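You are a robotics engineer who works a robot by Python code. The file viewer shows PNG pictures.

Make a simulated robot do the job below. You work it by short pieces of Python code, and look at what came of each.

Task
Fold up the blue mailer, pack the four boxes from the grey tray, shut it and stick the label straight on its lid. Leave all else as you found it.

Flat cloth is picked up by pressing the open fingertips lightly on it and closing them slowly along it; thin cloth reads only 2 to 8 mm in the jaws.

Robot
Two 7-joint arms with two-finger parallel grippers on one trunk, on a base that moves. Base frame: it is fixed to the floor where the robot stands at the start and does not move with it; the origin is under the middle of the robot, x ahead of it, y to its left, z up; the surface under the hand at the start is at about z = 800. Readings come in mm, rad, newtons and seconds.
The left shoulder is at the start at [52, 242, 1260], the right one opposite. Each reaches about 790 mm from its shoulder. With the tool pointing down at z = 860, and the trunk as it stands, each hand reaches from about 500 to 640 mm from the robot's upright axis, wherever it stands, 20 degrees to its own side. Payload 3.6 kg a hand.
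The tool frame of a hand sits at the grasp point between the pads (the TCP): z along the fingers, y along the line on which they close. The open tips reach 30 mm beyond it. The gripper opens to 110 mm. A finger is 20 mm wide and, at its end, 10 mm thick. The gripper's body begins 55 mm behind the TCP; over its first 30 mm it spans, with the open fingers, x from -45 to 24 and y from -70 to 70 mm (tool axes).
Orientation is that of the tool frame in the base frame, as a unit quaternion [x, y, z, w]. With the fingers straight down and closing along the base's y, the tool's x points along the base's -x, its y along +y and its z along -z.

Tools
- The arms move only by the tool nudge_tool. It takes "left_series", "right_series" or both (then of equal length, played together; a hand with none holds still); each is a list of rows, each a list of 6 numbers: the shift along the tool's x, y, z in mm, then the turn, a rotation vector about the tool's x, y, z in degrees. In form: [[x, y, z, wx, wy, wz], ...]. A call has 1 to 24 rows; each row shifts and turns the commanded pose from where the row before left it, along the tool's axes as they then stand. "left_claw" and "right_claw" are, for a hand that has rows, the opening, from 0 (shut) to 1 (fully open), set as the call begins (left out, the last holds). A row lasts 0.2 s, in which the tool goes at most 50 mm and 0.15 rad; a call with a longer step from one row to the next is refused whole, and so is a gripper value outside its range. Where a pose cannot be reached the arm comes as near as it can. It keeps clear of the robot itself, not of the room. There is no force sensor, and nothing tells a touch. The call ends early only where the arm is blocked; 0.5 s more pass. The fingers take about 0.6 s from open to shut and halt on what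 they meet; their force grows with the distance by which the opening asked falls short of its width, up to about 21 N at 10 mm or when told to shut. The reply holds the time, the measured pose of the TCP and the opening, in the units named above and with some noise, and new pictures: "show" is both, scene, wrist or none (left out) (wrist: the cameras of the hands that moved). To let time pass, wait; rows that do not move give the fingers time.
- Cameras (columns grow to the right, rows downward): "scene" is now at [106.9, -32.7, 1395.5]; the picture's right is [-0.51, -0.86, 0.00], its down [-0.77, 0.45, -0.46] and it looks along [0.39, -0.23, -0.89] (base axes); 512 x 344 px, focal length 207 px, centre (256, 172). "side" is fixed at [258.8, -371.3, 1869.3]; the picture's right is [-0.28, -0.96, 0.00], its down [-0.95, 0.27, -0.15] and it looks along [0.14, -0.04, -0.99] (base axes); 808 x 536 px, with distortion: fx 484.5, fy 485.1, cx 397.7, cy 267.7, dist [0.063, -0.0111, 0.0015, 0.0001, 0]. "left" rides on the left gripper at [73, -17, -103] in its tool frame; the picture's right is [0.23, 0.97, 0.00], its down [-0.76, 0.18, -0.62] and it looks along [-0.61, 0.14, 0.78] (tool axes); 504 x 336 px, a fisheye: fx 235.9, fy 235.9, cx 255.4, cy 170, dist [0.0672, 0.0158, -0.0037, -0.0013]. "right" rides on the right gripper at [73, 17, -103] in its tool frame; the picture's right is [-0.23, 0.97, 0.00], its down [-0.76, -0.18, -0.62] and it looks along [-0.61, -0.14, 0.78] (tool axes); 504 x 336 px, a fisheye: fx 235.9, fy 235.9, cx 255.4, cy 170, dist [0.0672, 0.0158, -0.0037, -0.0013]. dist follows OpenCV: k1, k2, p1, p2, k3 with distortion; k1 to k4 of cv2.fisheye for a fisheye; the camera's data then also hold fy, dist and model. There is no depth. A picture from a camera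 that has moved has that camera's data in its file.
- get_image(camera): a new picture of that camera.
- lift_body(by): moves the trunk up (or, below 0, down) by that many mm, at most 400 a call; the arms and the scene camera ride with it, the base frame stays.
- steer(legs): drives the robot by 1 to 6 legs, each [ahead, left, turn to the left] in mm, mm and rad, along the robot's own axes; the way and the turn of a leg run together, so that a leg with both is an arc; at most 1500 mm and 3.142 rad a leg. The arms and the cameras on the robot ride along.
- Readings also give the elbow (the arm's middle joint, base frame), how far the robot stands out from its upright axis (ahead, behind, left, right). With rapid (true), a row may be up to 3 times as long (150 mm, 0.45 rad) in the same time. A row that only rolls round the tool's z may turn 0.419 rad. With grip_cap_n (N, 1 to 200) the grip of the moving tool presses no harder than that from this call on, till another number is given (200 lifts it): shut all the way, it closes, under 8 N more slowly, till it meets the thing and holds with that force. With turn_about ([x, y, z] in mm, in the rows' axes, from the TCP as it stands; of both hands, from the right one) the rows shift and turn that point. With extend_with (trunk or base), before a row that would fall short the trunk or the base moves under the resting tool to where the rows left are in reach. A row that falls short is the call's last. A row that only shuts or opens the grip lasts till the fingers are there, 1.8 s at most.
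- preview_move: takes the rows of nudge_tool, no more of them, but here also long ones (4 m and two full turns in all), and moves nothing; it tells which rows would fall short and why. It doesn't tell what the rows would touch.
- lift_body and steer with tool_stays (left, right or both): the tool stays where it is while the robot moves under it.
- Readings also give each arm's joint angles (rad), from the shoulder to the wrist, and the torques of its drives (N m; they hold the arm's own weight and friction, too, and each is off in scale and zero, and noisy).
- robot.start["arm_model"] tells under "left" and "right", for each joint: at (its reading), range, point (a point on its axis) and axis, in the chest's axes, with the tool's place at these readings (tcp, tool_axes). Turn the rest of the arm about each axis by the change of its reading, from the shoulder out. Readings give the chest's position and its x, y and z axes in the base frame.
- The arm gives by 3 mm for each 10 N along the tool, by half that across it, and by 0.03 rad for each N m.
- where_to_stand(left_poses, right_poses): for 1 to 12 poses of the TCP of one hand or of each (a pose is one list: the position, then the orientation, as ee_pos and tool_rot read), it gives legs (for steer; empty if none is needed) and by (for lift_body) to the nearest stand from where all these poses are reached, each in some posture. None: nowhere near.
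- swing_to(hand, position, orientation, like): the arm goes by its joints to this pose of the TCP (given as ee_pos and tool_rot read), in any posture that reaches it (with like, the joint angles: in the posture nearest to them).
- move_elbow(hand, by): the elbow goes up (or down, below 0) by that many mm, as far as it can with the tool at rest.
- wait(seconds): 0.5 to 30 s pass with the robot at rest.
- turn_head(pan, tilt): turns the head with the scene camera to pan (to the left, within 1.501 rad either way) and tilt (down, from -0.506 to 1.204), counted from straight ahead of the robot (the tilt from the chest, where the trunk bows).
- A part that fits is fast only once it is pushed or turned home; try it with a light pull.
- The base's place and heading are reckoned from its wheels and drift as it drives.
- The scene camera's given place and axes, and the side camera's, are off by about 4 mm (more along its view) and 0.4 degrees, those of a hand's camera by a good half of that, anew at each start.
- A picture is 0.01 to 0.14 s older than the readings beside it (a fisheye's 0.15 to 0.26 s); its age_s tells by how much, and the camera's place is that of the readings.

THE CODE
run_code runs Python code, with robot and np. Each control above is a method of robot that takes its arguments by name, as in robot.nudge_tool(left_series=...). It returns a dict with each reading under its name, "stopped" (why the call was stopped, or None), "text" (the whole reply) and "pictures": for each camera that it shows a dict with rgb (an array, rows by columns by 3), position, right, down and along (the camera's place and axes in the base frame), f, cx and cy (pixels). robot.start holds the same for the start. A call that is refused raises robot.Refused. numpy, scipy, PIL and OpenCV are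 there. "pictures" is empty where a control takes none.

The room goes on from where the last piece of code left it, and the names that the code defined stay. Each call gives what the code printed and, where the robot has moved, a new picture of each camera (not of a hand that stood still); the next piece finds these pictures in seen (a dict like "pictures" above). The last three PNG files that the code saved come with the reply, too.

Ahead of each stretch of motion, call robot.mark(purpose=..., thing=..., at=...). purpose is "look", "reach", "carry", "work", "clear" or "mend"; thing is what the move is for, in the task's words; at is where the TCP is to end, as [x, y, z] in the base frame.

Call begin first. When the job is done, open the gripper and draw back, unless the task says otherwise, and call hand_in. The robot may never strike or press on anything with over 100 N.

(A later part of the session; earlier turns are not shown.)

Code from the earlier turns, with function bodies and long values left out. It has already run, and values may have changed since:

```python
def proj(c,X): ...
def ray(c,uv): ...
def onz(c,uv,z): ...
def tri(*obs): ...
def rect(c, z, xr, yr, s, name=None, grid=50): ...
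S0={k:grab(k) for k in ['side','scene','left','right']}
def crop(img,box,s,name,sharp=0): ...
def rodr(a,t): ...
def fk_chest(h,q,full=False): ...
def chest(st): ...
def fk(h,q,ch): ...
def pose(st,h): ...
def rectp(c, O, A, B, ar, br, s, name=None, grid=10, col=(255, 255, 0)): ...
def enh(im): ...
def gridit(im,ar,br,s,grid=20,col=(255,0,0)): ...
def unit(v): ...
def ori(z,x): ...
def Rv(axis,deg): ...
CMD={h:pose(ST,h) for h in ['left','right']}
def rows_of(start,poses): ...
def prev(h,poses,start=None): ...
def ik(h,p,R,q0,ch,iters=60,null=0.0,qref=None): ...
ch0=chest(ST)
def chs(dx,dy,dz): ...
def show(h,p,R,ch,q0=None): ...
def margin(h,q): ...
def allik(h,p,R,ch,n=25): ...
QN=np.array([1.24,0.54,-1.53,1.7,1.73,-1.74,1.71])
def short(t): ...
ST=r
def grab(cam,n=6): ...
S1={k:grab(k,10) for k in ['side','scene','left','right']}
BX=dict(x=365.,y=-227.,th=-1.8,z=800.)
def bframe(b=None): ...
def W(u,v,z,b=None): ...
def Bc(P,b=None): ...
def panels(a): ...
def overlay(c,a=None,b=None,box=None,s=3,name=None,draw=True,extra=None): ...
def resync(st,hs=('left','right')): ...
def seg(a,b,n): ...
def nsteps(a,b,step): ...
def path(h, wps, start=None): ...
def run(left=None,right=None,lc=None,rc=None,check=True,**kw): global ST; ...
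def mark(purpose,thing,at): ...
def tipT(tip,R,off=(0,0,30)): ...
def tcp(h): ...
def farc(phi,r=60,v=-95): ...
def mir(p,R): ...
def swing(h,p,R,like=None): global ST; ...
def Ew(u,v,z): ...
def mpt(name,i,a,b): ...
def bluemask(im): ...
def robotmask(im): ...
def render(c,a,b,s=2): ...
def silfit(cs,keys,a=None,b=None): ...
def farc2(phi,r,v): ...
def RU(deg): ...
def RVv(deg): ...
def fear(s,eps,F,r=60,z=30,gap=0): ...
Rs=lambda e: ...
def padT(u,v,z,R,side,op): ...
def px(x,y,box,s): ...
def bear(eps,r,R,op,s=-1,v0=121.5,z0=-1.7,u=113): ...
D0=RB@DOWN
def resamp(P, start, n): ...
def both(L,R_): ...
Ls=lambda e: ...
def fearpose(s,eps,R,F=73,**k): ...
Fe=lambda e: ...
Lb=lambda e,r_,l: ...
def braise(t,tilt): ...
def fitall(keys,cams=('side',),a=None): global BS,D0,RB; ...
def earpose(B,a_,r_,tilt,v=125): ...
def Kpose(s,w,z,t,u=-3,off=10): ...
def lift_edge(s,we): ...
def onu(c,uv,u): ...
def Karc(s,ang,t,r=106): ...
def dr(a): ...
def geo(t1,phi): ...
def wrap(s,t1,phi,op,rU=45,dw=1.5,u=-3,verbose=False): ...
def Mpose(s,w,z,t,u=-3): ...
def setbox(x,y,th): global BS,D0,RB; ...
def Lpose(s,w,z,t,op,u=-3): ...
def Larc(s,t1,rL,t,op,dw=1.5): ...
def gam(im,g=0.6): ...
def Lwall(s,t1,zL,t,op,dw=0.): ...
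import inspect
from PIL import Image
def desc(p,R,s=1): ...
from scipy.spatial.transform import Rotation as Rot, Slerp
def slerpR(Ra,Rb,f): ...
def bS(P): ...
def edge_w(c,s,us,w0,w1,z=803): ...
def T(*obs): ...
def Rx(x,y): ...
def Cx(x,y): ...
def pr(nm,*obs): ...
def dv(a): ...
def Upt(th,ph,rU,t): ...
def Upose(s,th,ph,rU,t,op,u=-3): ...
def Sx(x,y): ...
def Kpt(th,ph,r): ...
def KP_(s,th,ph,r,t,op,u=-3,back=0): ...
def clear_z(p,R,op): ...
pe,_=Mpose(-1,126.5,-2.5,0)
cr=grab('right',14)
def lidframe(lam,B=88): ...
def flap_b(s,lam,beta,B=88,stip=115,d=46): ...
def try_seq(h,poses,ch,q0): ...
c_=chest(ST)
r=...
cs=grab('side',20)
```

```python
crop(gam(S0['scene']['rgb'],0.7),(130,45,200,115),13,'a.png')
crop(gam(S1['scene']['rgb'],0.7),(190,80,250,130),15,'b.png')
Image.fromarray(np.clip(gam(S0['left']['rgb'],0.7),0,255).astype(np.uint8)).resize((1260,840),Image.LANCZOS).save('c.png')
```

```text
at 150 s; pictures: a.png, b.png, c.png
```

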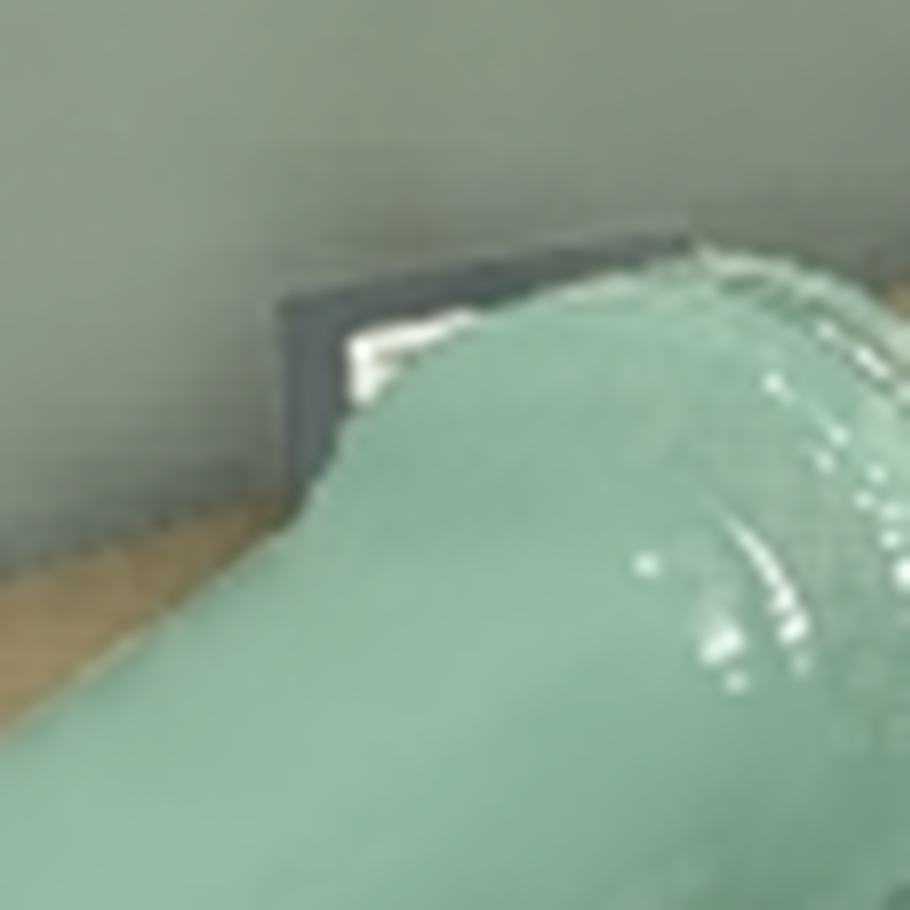

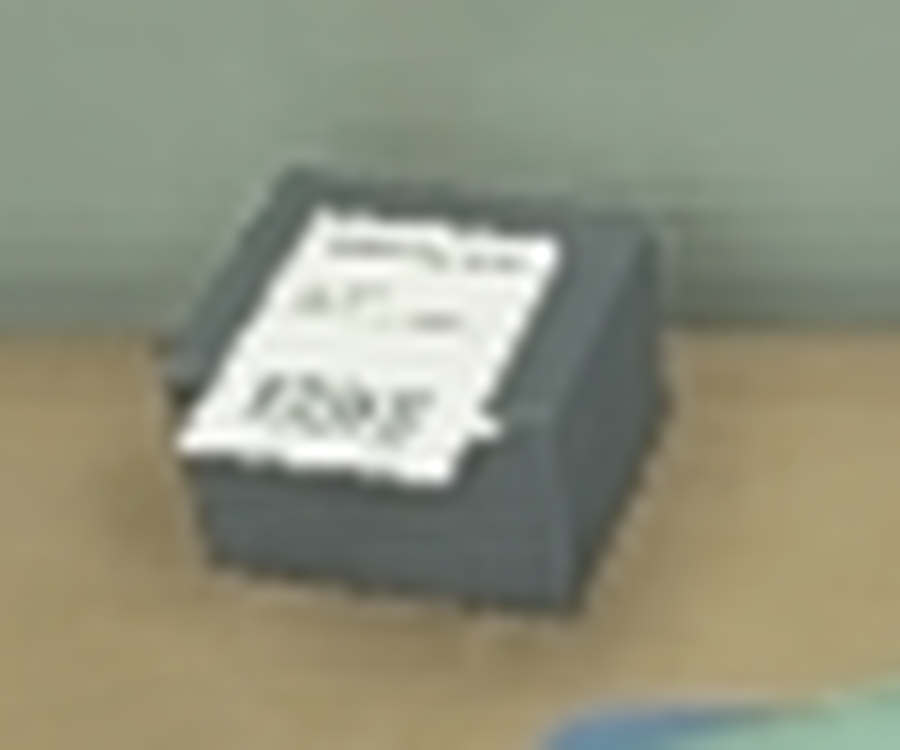

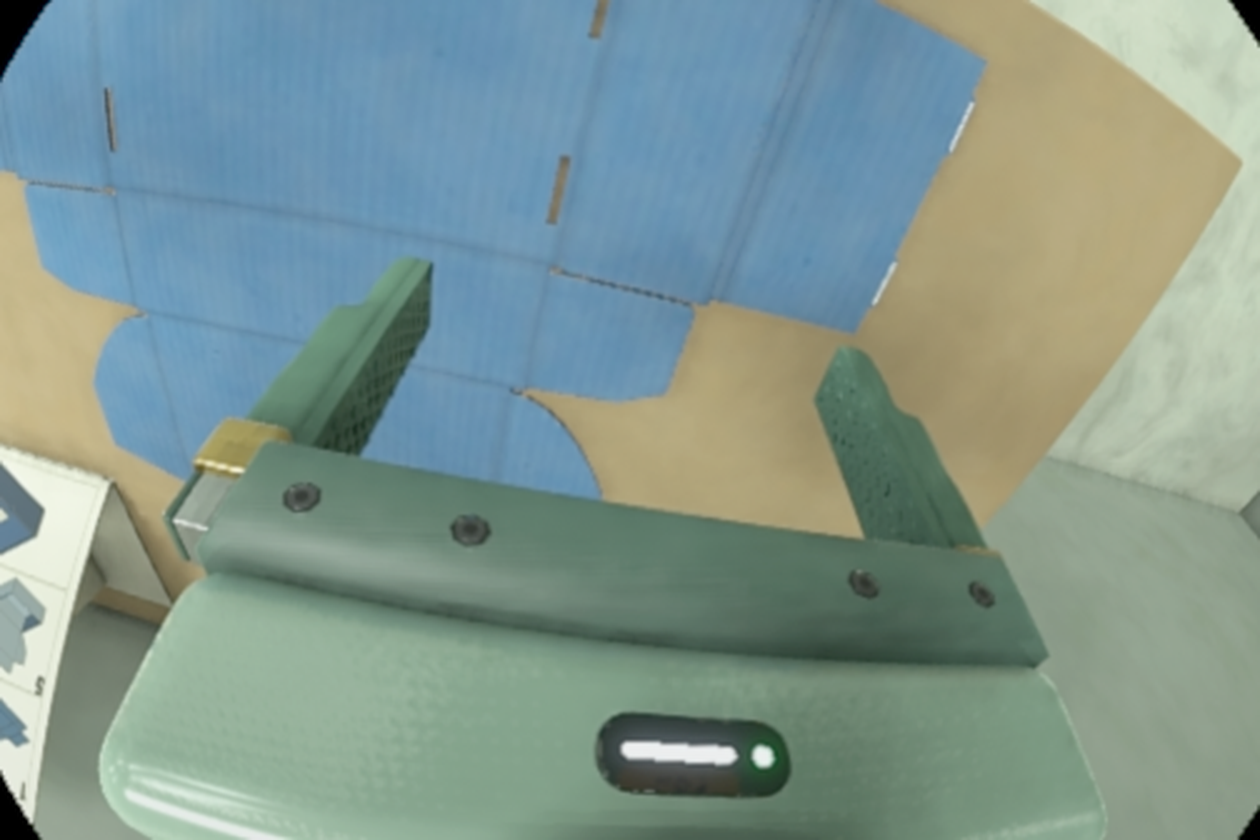

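```python
def tr(*obs):
    r=tri(*obs); return np.round(r[0],1),np.round(r[1],1)
bA=(155,70,245,155); bB=(190,80,250,130); c1=S1['scene']
LAB={}
for nm,a_,b_ in [('lab FL',(200,228),(320,212)),('lab FR',(562,224),(562,238)),('lab NR',(557,736),(447,487)),('lab NL',(192,744),(178,447)),
   ('blk FL',(112,122),(290,168)),('blk FR',(668,118),(655,215)),('blk NR',(662,585),(548,418)),('blk NL',(103,590),(158,370)),('blk bot NR',(772,722),(578,612))]:
    r=tr((cs,px(*a_,bA,10)),(c1,px(*b_,bB,15))); LAB[nm]=r[0]; print(nm,*r)
for z in (890,900,910):
    print(z,[np.round(onz(cs,px(*a_,bA,10),z)[:2],1) for a_ in [(200,228),(562,224),(557,736),(192,744)]])
print('bottom NR on table',np.round(onz(cs,px(772,722,bA,10),800.5),1))
crop(cs['rgb'],(480,155,590,295),8,'a.png')
crop(gam(S1['scene']['rgb'],0.8),(340,145,460,235),10,'b.png')
```

```text
lab FL [904.6 -60.  875.2] [2.1 2.1]
lab FR [ 884.2 -134.4  877. ] [1.9 1.9]
lab NR [ 776.6 -104.6  868.5] [2.4 2.4]
lab NL [794.2 -29.7 871.3] [0.8 0.8]
blk FL [935.2 -47.  871.7] [2.6 2.6]
blk FR [ 905.9 -160.9  870.4] [2.3 2.3]
blk NR [ 802.3 -133.5  871.6] [1.2 1.2]
blk NL [833.7 -19.1 869.7] [1. 1.]
blk bot NR [ 799.8 -134.3  805. ] [1.8 1.8]
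890 [array([895.4, -62.5]), array([ 876.5, -135.6]), array([ 766., -108.]), array([784.3, -35.2])]
900 [array([888.9, -65.7]), array([ 870.2, -138. ]), array([ 760.8, -110.7]), array([778.9, -38.7])]
910 [array([882.4, -68.8]), array([ 863.8, -140.4]), array([ 755.6, -113.3]), array([773.6, -42.1])]
bottom NR on table [ 802.5 -131.5  800.5]
at 150 s; pictures: a.png, b.png
```

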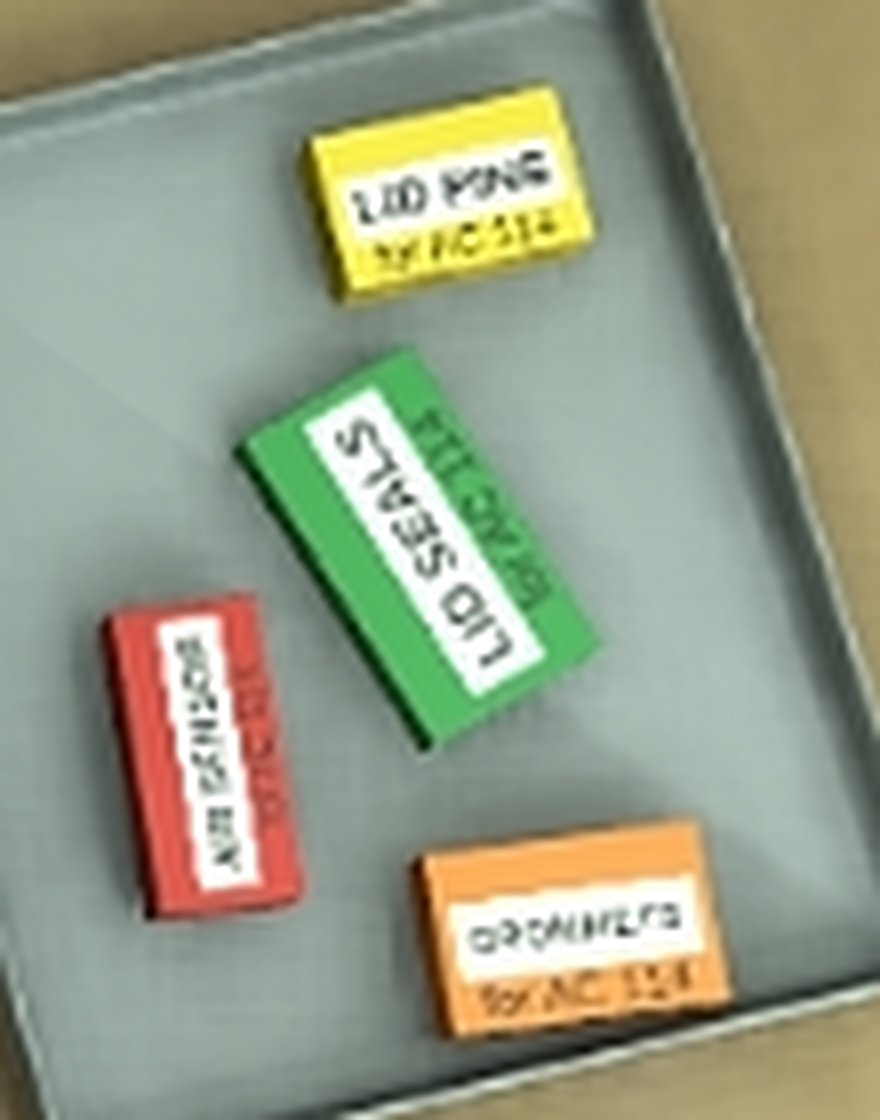

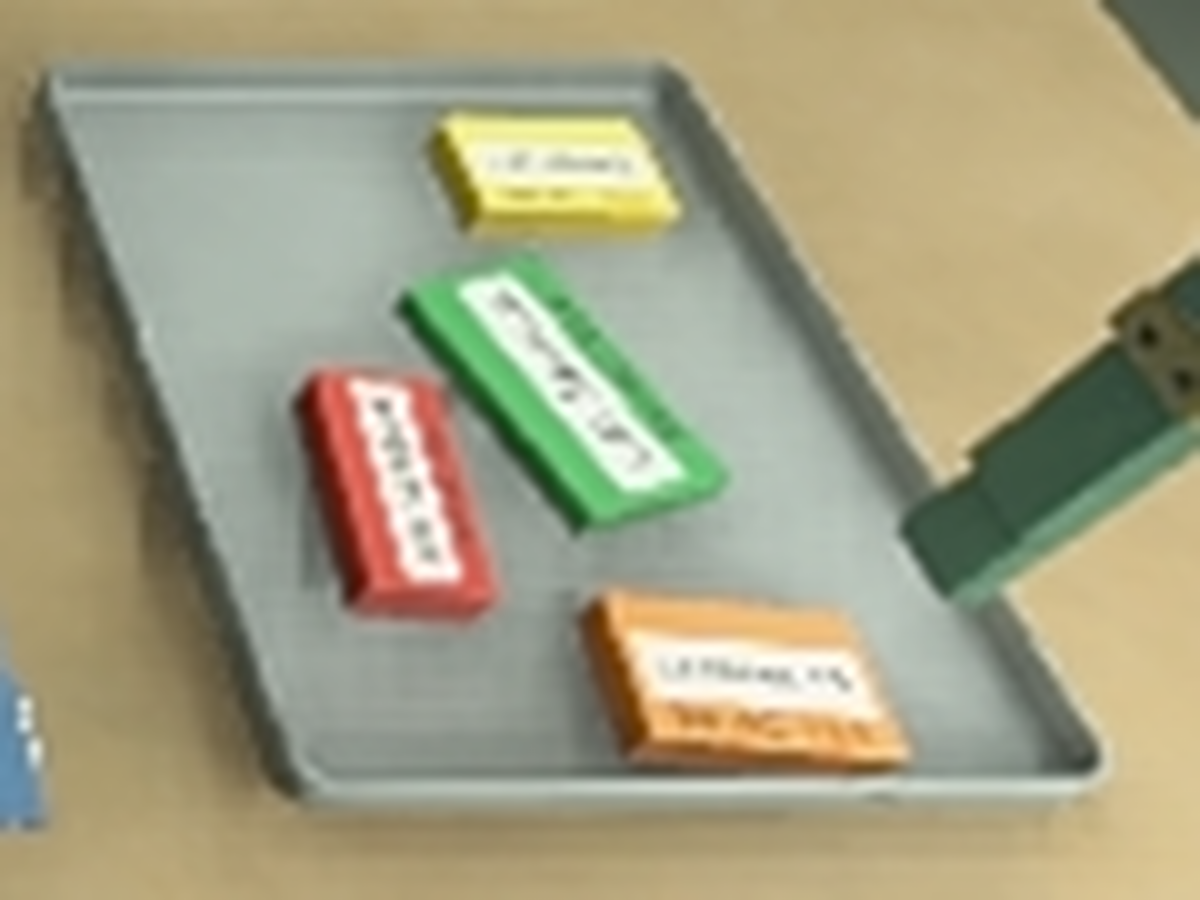

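```python
bA=(480,155,590,295); bB=(340,145,460,235)
SP={'yellow':[(312,138),(553,87),(595,232),(345,288)],'green':[(245,440),(412,345),(603,640),(438,742)],'red':[(112,605),(257,593),(305,895),(158,912)],'orange':[(425,853),(700,820),(733,1002),(455,1038)]}
CP={'yellow':[(445,118),(630,118),(682,205),(478,208)],'green':[(408,287),(535,250),(735,468),(592,520)],'red':[(318,368),(440,378),(497,595),(366,590)],'orange':[(608,592),(843,610),(910,750),(645,735)]}
IT={}
for k in SP:
    P=np.array([tri((cs,px(*a_,bA,8)),(c1,px(*b_,bB,10)))[0] for a_,b_ in zip(SP[k],CP[k])])
    z=P[:,2].mean(); Q=np.array([onz(cs,px(*a_,bA,8),z) for a_ in SP[k]])
    e1=((Q[1]-Q[0])+(Q[2]-Q[3]))/2; e2=((Q[0]-Q[3])+(Q[1]-Q[2]))/2
    yaw=(np.degrees(np.arctan2(e2[1],e2[0]))*np.linalg.norm(e2)+(np.degrees(np.arctan2(e1[1],e1[0]))+90)*np.linalg.norm(e1))/(np.linalg.norm(e1)+np.linalg.norm(e2))
    IT[k]=dict(c=Q.mean(0),lx=np.linalg.norm(e2),ly=np.linalg.norm(e1),yaw=yaw)
    print(k,np.round(Q.mean(0),1),'z',np.round(P[:,2],0),'len x',round(IT[k]['lx'],1),'len y',round(IT[k]['ly'],1),'yaw',round(yaw,1))
def quat(R): return Rot.from_matrix(R).as_quat().round(4).tolist()
def labR(yaw,t,cam_up=True):
    z=Rv([0,0,1],yaw)@np.array([np.cos(np.radians(t)),0,-np.sin(np.radians(t))]); x=Rv([0,0,1],yaw)@np.array([0,1. if cam_up else -1.,0])
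    return np.column_stack([x,np.cross(z,x),z])
for sg in (True,False):
    R=labR(-14.5,12,sg); p=np.array([805,-72,871.])-30*R[:,2]
    r=robot.where_to_stand(left_poses=[list(p)+quat(R)]); print(r['text'])
```

```text
yellow [ 523.4 -772.4  813.1] z [812. 814. 816. 810.] len x 44.0 len y 70.7 yaw -4.0
green [ 429.  -734.4  808.7] z [809. 810. 812. 804.] len x 99.0 len y 54.8 yaw 14.3
red [ 388.6 -657.2  813.1] z [814. 817. 814. 809.] len x 86.2 len y 40.4 yaw -9.7
orange [ 313.6 -738.6  812.7] z [812. 812. 817. 810.] len x 51.1 len y 75.9 yaw -9.1
legs: [[0.0, 0.0, -0.262]]
by: -300.0
legs: [[0.0, 0.0, -0.262]]
by: -300.0
at 150 s; pictures: scene, side
```

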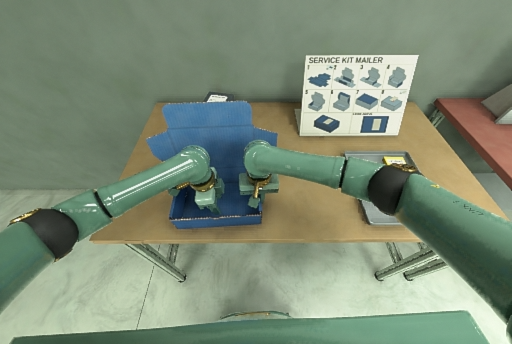

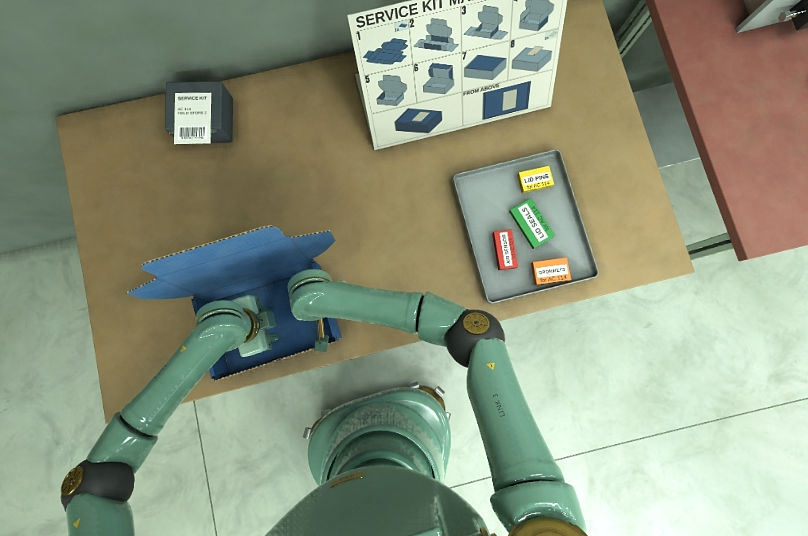

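```python
RYL=Rv([0,0,1],-90)@D0
pL,RL=CMD['left']; bl=Bc(pL+30*RL[:,2])
L1=path('left',[(tipT(W(bl[0],bl[1]+1,15),RL),RL,20),(tipT(W(bl[0],bl[1]+25,105),RL),slerpR(RL,RYL,0.3),45)])
R1=path('right',[(*Mpose(-1,125.8,5.6,0),4.1)]); R1=R1+[R1[-1]]*(len(L1)-len(R1))
mark('clear','blue mailer (left hand out of the box)',L1[-1][0])
run(left=L1,right=R1)
cl=grab('left',14); crop(gam(cl['rgb'],0.5),(150,90,370,220),6,'a.png')
shift=np.array([500,-310,0.])-np.array([BX['x'],BX['y'],0])
pR,RR=CMD['right']
fr=[0.02,0.07,0.16,0.28,0.42,0.58,0.72,0.84,0.93,0.98,1.0]
R2=[(pR+shift*f,RR) for f in fr]
park=np.array([413,50,1040.])
L2=path('left',[(tipT(W(bl[0],bl[1]+60,150),RYL),RYL,45),(park,RYL,40)])
print(prev('right',R2),prev('left',L2),len(L2))
```

```text
left box [ -9.2  35.6 135.4] err [-2.1 -0.4  0.7] [-0.3 -0.2 -0.1] w 47.4 q [ 1.08  0.58 -1.22  1.73  1.75 -1.89  0.1 ]
right box [  -2.  -127.    34.4] err [ 1.  -1.2 -1.2] [-0.1 -0.1  0.1] w 8.9 q [ 1.09  0.18 -1.48  1.25  1.54 -1.66  1.58]
every row is in reach every row is in reach 6
at 151 s; pictures: scene, left, side, a.png
```

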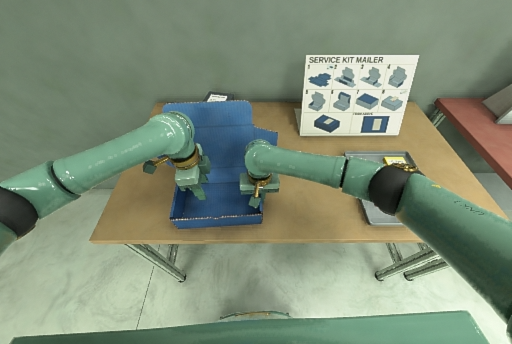

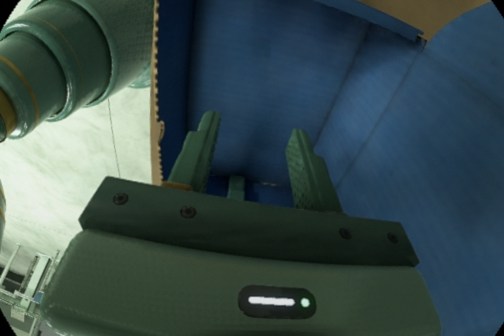

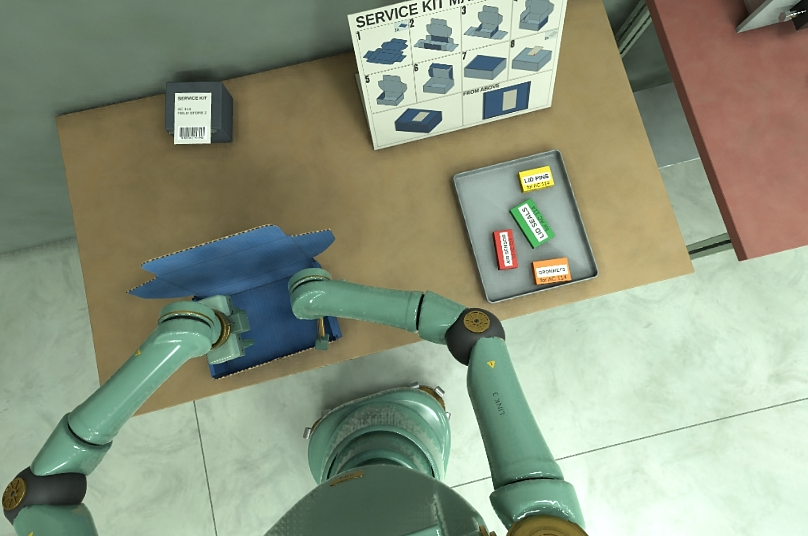

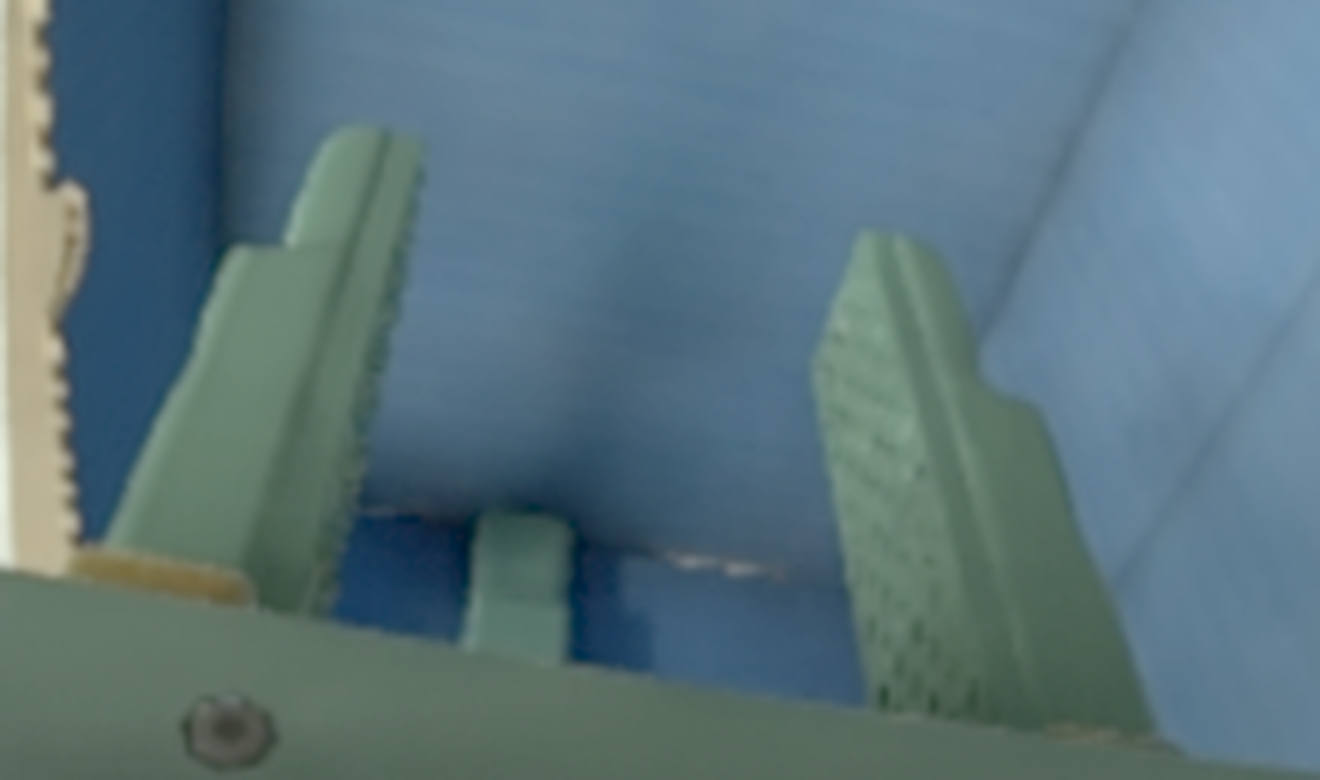

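```python
cr=grab('right',24); cs=grab('side',20); cc=grab('scene',20)
Image.fromarray(np.clip(gam(cr['rgb'],0.5),0,255).astype(np.uint8)).resize((1512,1008),Image.LANCZOS).save('a.png')
crop(gam(cl['rgb'],0.5),(290,0,450,70),9,'b.png')
crop(gam(cc['rgb'],0.6),(165,180,215,232),18,'c.png')
print([np.round(np.ravel(proj(cr,W(u,120,1.5)))) for u in (-60,-27,27,60,78)])
```

```text
[array([552.,  22.]), array([544.,  61.]), array([527., 118.]), array([515., 147.]), array([508., 162.])]
at 151 s; pictures: a.png, b.png, c.png
```

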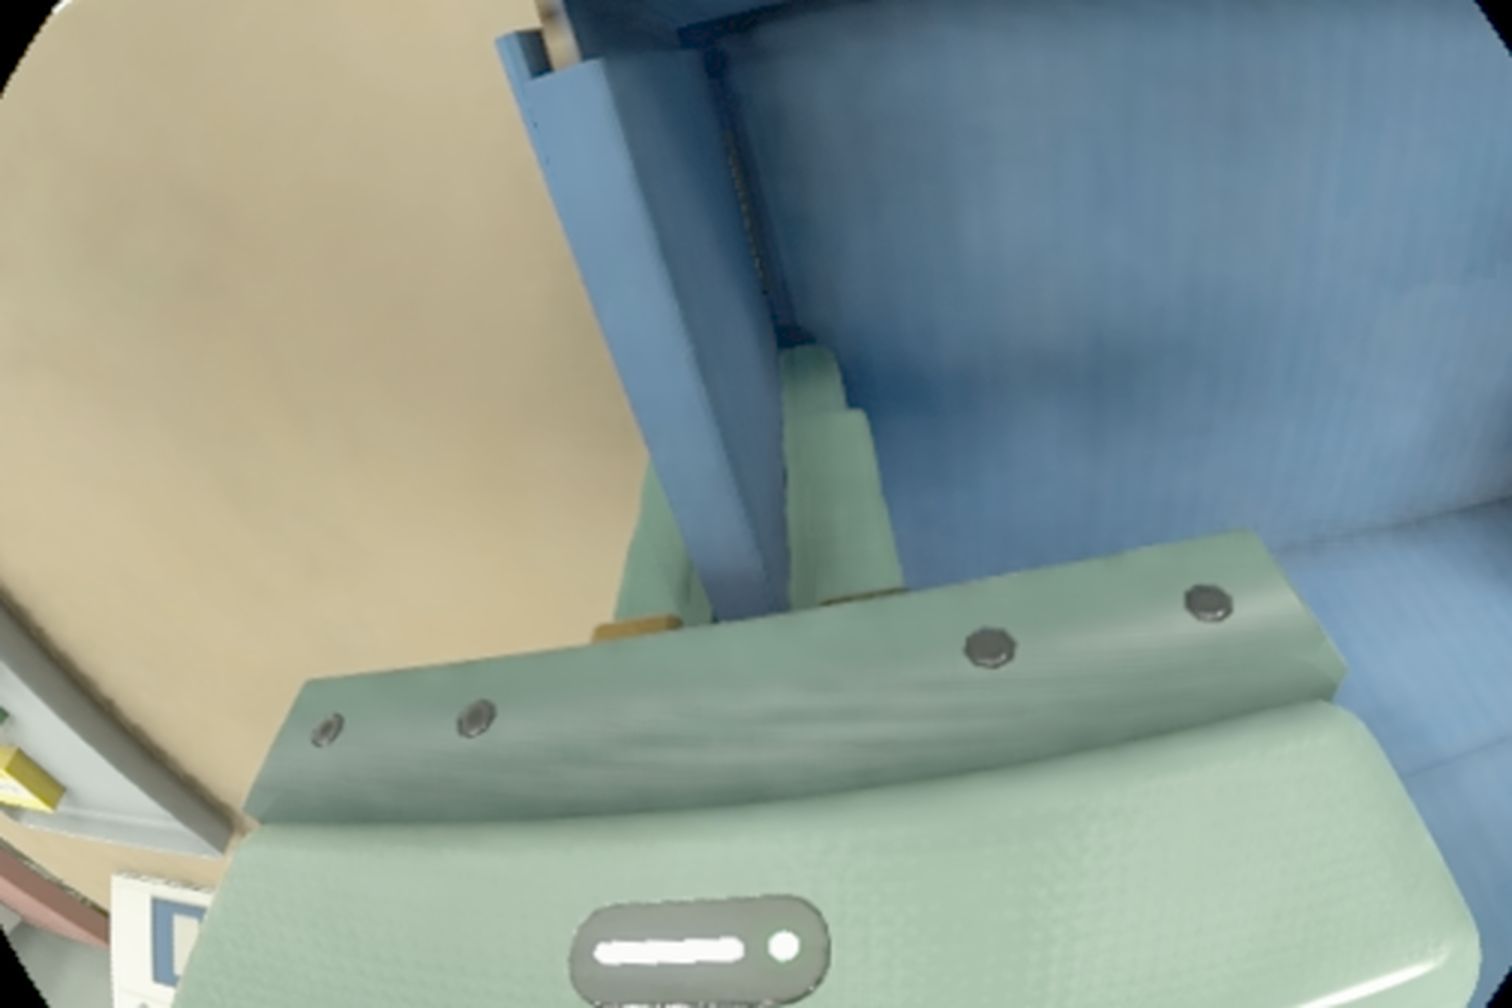

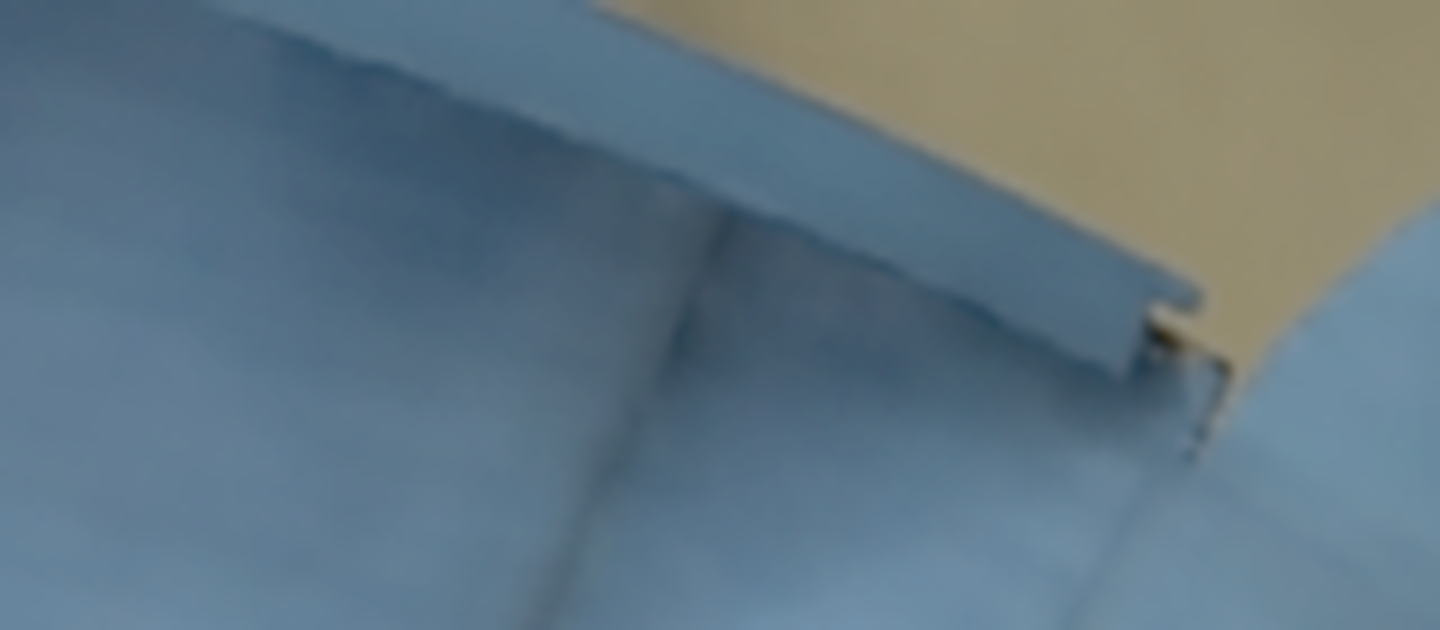

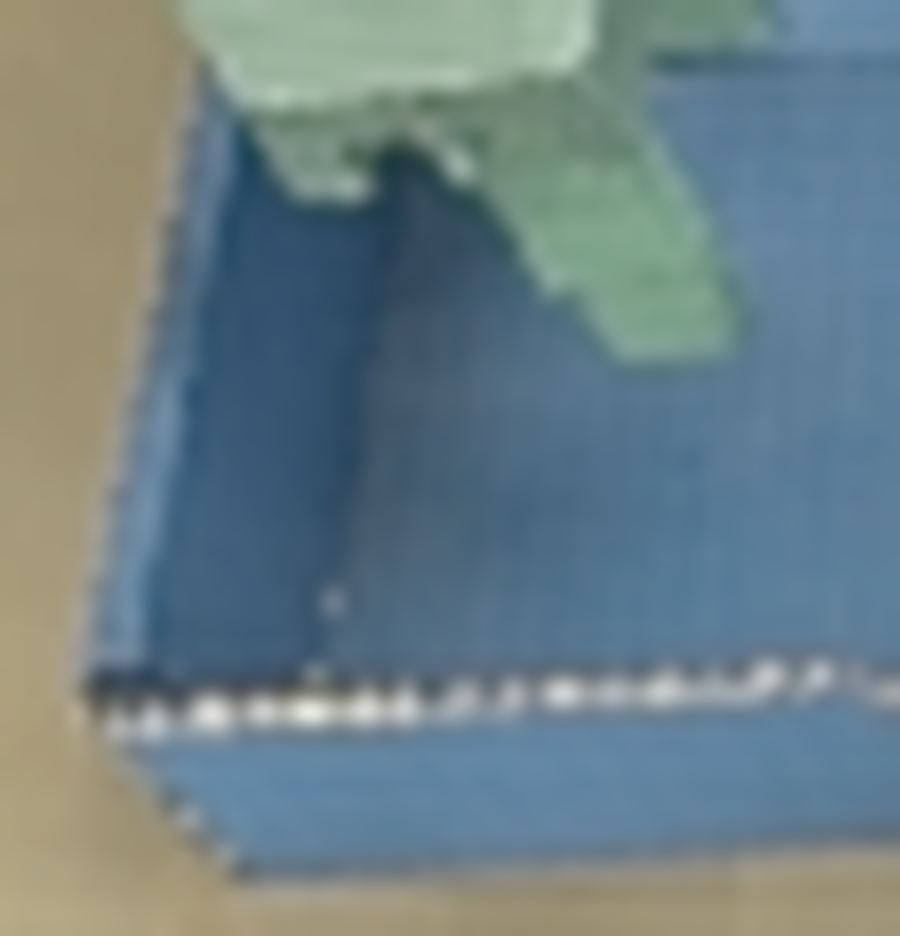

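```python
csA=cs; ccA=cc
pe=tipT(W(-1,114.5,71.5),RYL)
mark('work','left inner wall of the blue mailer (press its top down)',pe)
run(left=path('left',[(tipT(W(-2,100,100),RYL),RYL,35),(tipT(W(-1,114.5,88),RYL),RYL,20),(tipT(W(-1,114.5,82),RYL),RYL,7)]))
clA=grab('left',16); print(Bc(ST['left_ee_pos']))
run(left=path('left',[(pe,RYL,3.6)]))
clB=grab('left',16); cs=grab('side',20); cc=grab('scene',20)
im=np.vstack([gam(clA['rgb'],0.6)[40:200,90:420],gam(clB['rgb'],0.6)[40:200,90:420]])
Image.fromarray(np.clip(im,0,255).astype(np.uint8)).resize((1320,1280),Image.LANCZOS).save('a.png')
im=np.hstack([gam(csA['rgb'],0.55)[290:385,185:245],gam(cs['rgb'],0.55)[290:385,185:245]])
Image.fromarray(np.clip(im,0,255).astype(np.uint8)).resize((1320,1045),Image.LANCZOS).save('b.png')
crop(gam(cc['rgb'],0.6),(165,180,215,232),18,'c.png')
```

```text
left box [ -2.9 115.5 112. ] err [-1.9  1.   0. ] [-0.2 -0.  -0.2] w 47.4 q [ 1.03  0.7  -1.2   1.7   1.71 -1.9  -0.04]
[ -2.86494498 115.54331864 112.        ]
left box [ -1.7 114.8 109.9] err [-0.7  0.3  8.4] [-0.1 -0.1 -0.4] w 47.7 q [ 1.02  0.7  -1.2   1.69  1.7  -1.89 -0.05]
at 154 s; pictures: scene, left, side, a.png, b.png, c.png
```

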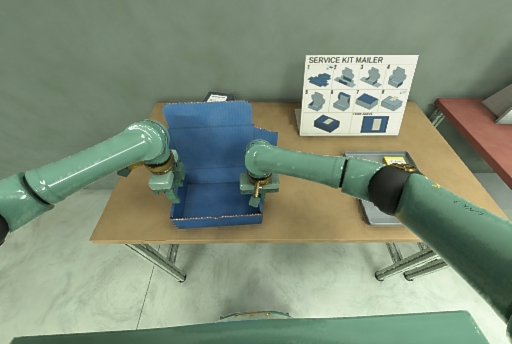

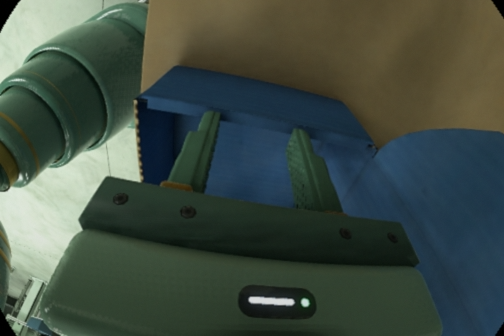

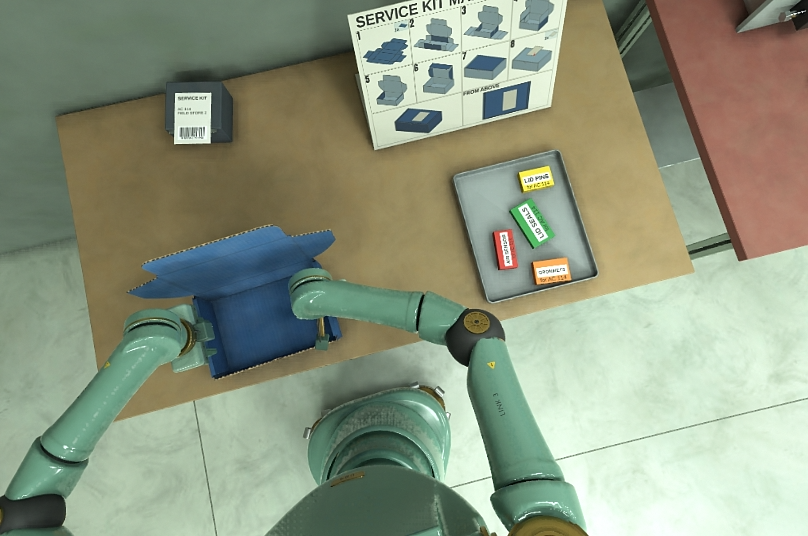

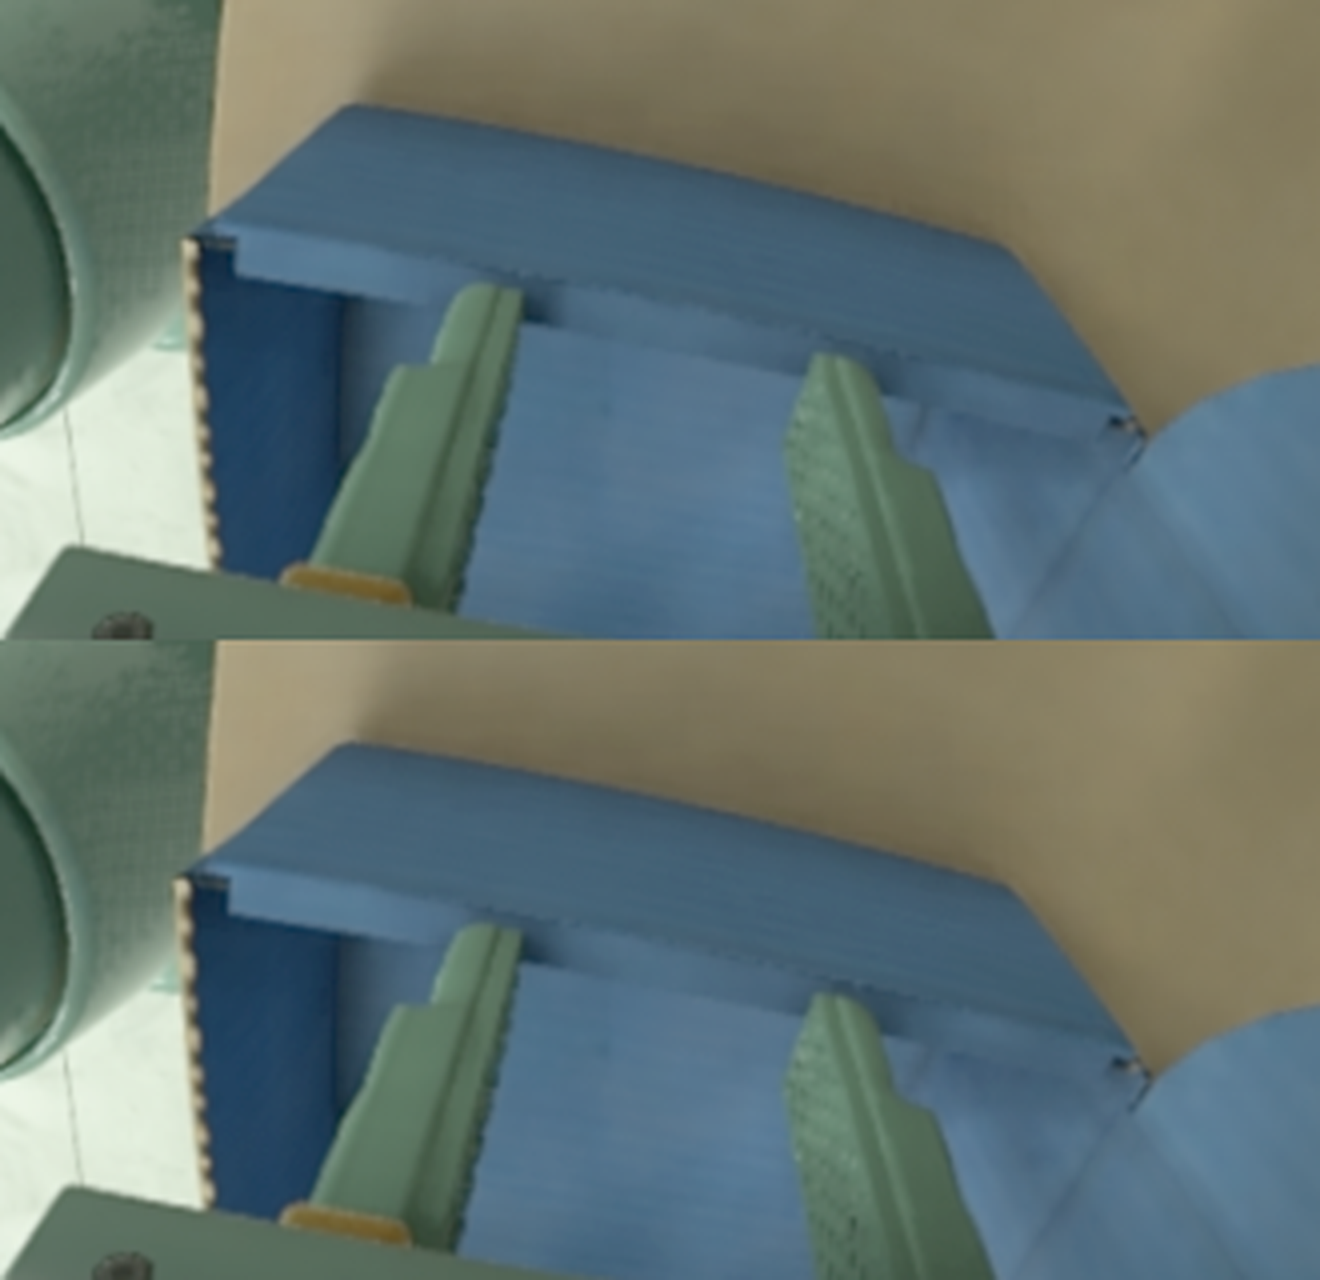

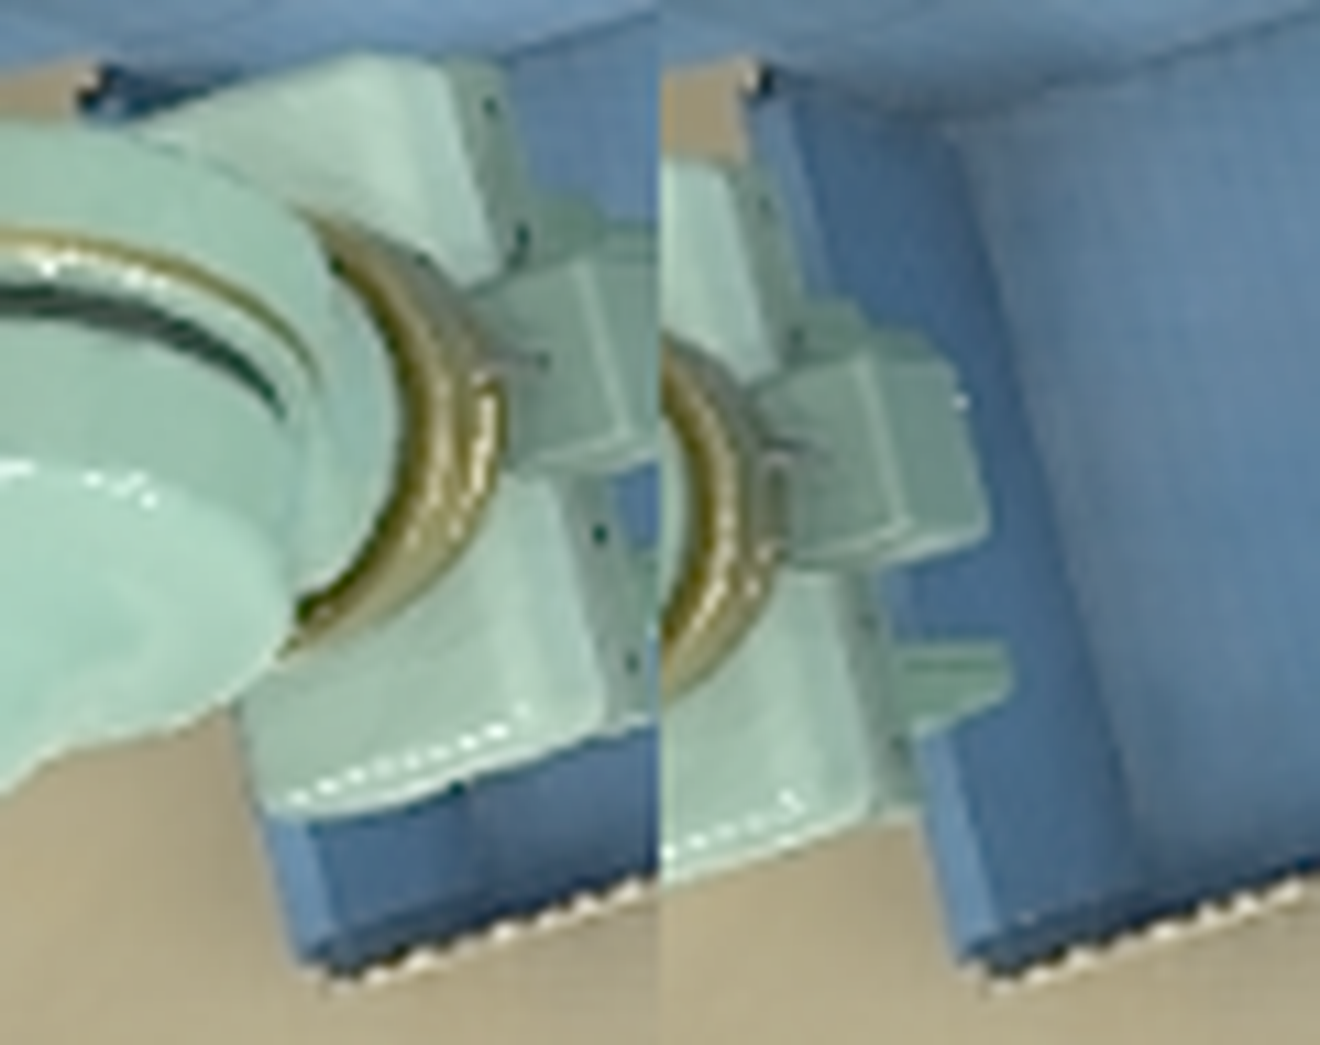

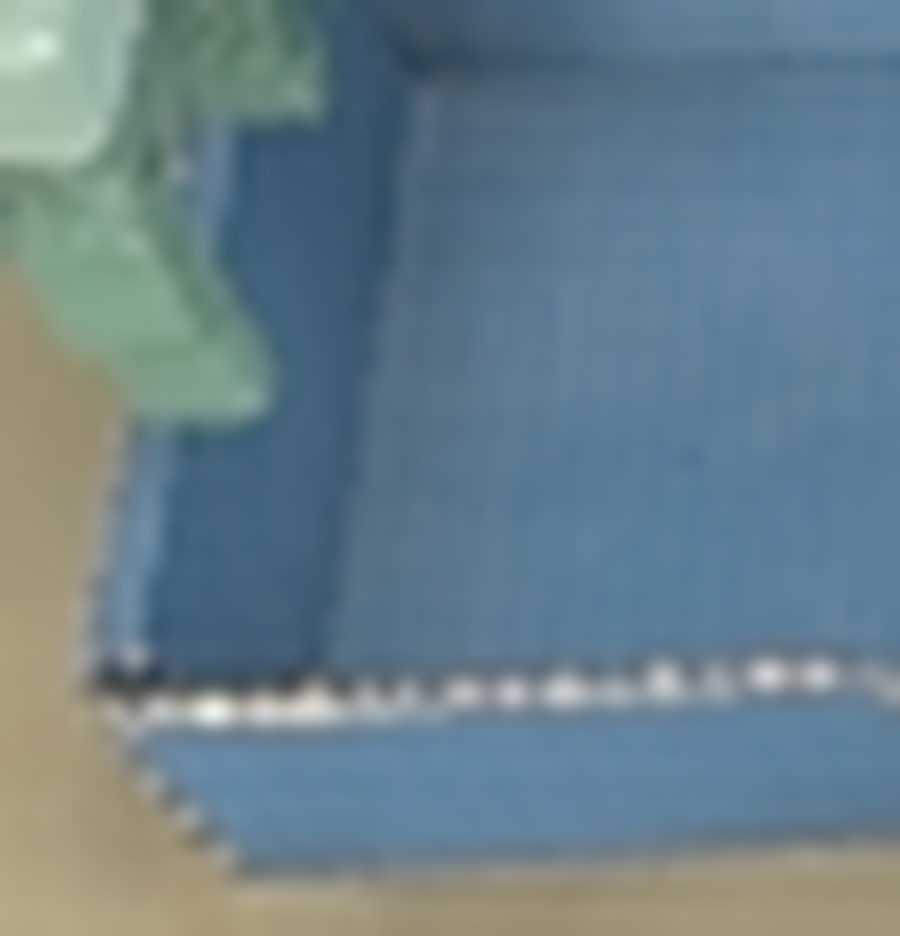

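```python
mark('clear','left wall of the blue mailer',park)
run(left=path('left',[(tipT(W(-1,115,92),RYL),RYL,11),(tipT(W(2,140,125),RYL),RYL,42)]))
csB=cs; cs=grab('side',24); cc=grab('scene',20)
im=np.hstack([gam(csB['rgb'],0.55)[290:385,185:245],gam(cs['rgb'],0.55)[290:385,185:245]])
Image.fromarray(np.clip(im,0,255).astype(np.uint8)).resize((1320,1045),Image.LANCZOS).save('b.png')
crop(gam(cc['rgb'],0.6),(165,180,215,232),18,'c.png')
cl=grab('left',16); crop(gam(cl['rgb'],0.6),(90,60,420,220),4,'a.png')
```

```text
left box [  0.6 140.3 154.8] err [-1.5  0.2 -0.2] [-0.2 -0.1 -0.2] w 47.3 q [ 1.1   0.79 -1.18  1.76  1.84 -1.97 -0.02]
at 155 s; pictures: scene, left, side, b.png, c.png, a.png
```

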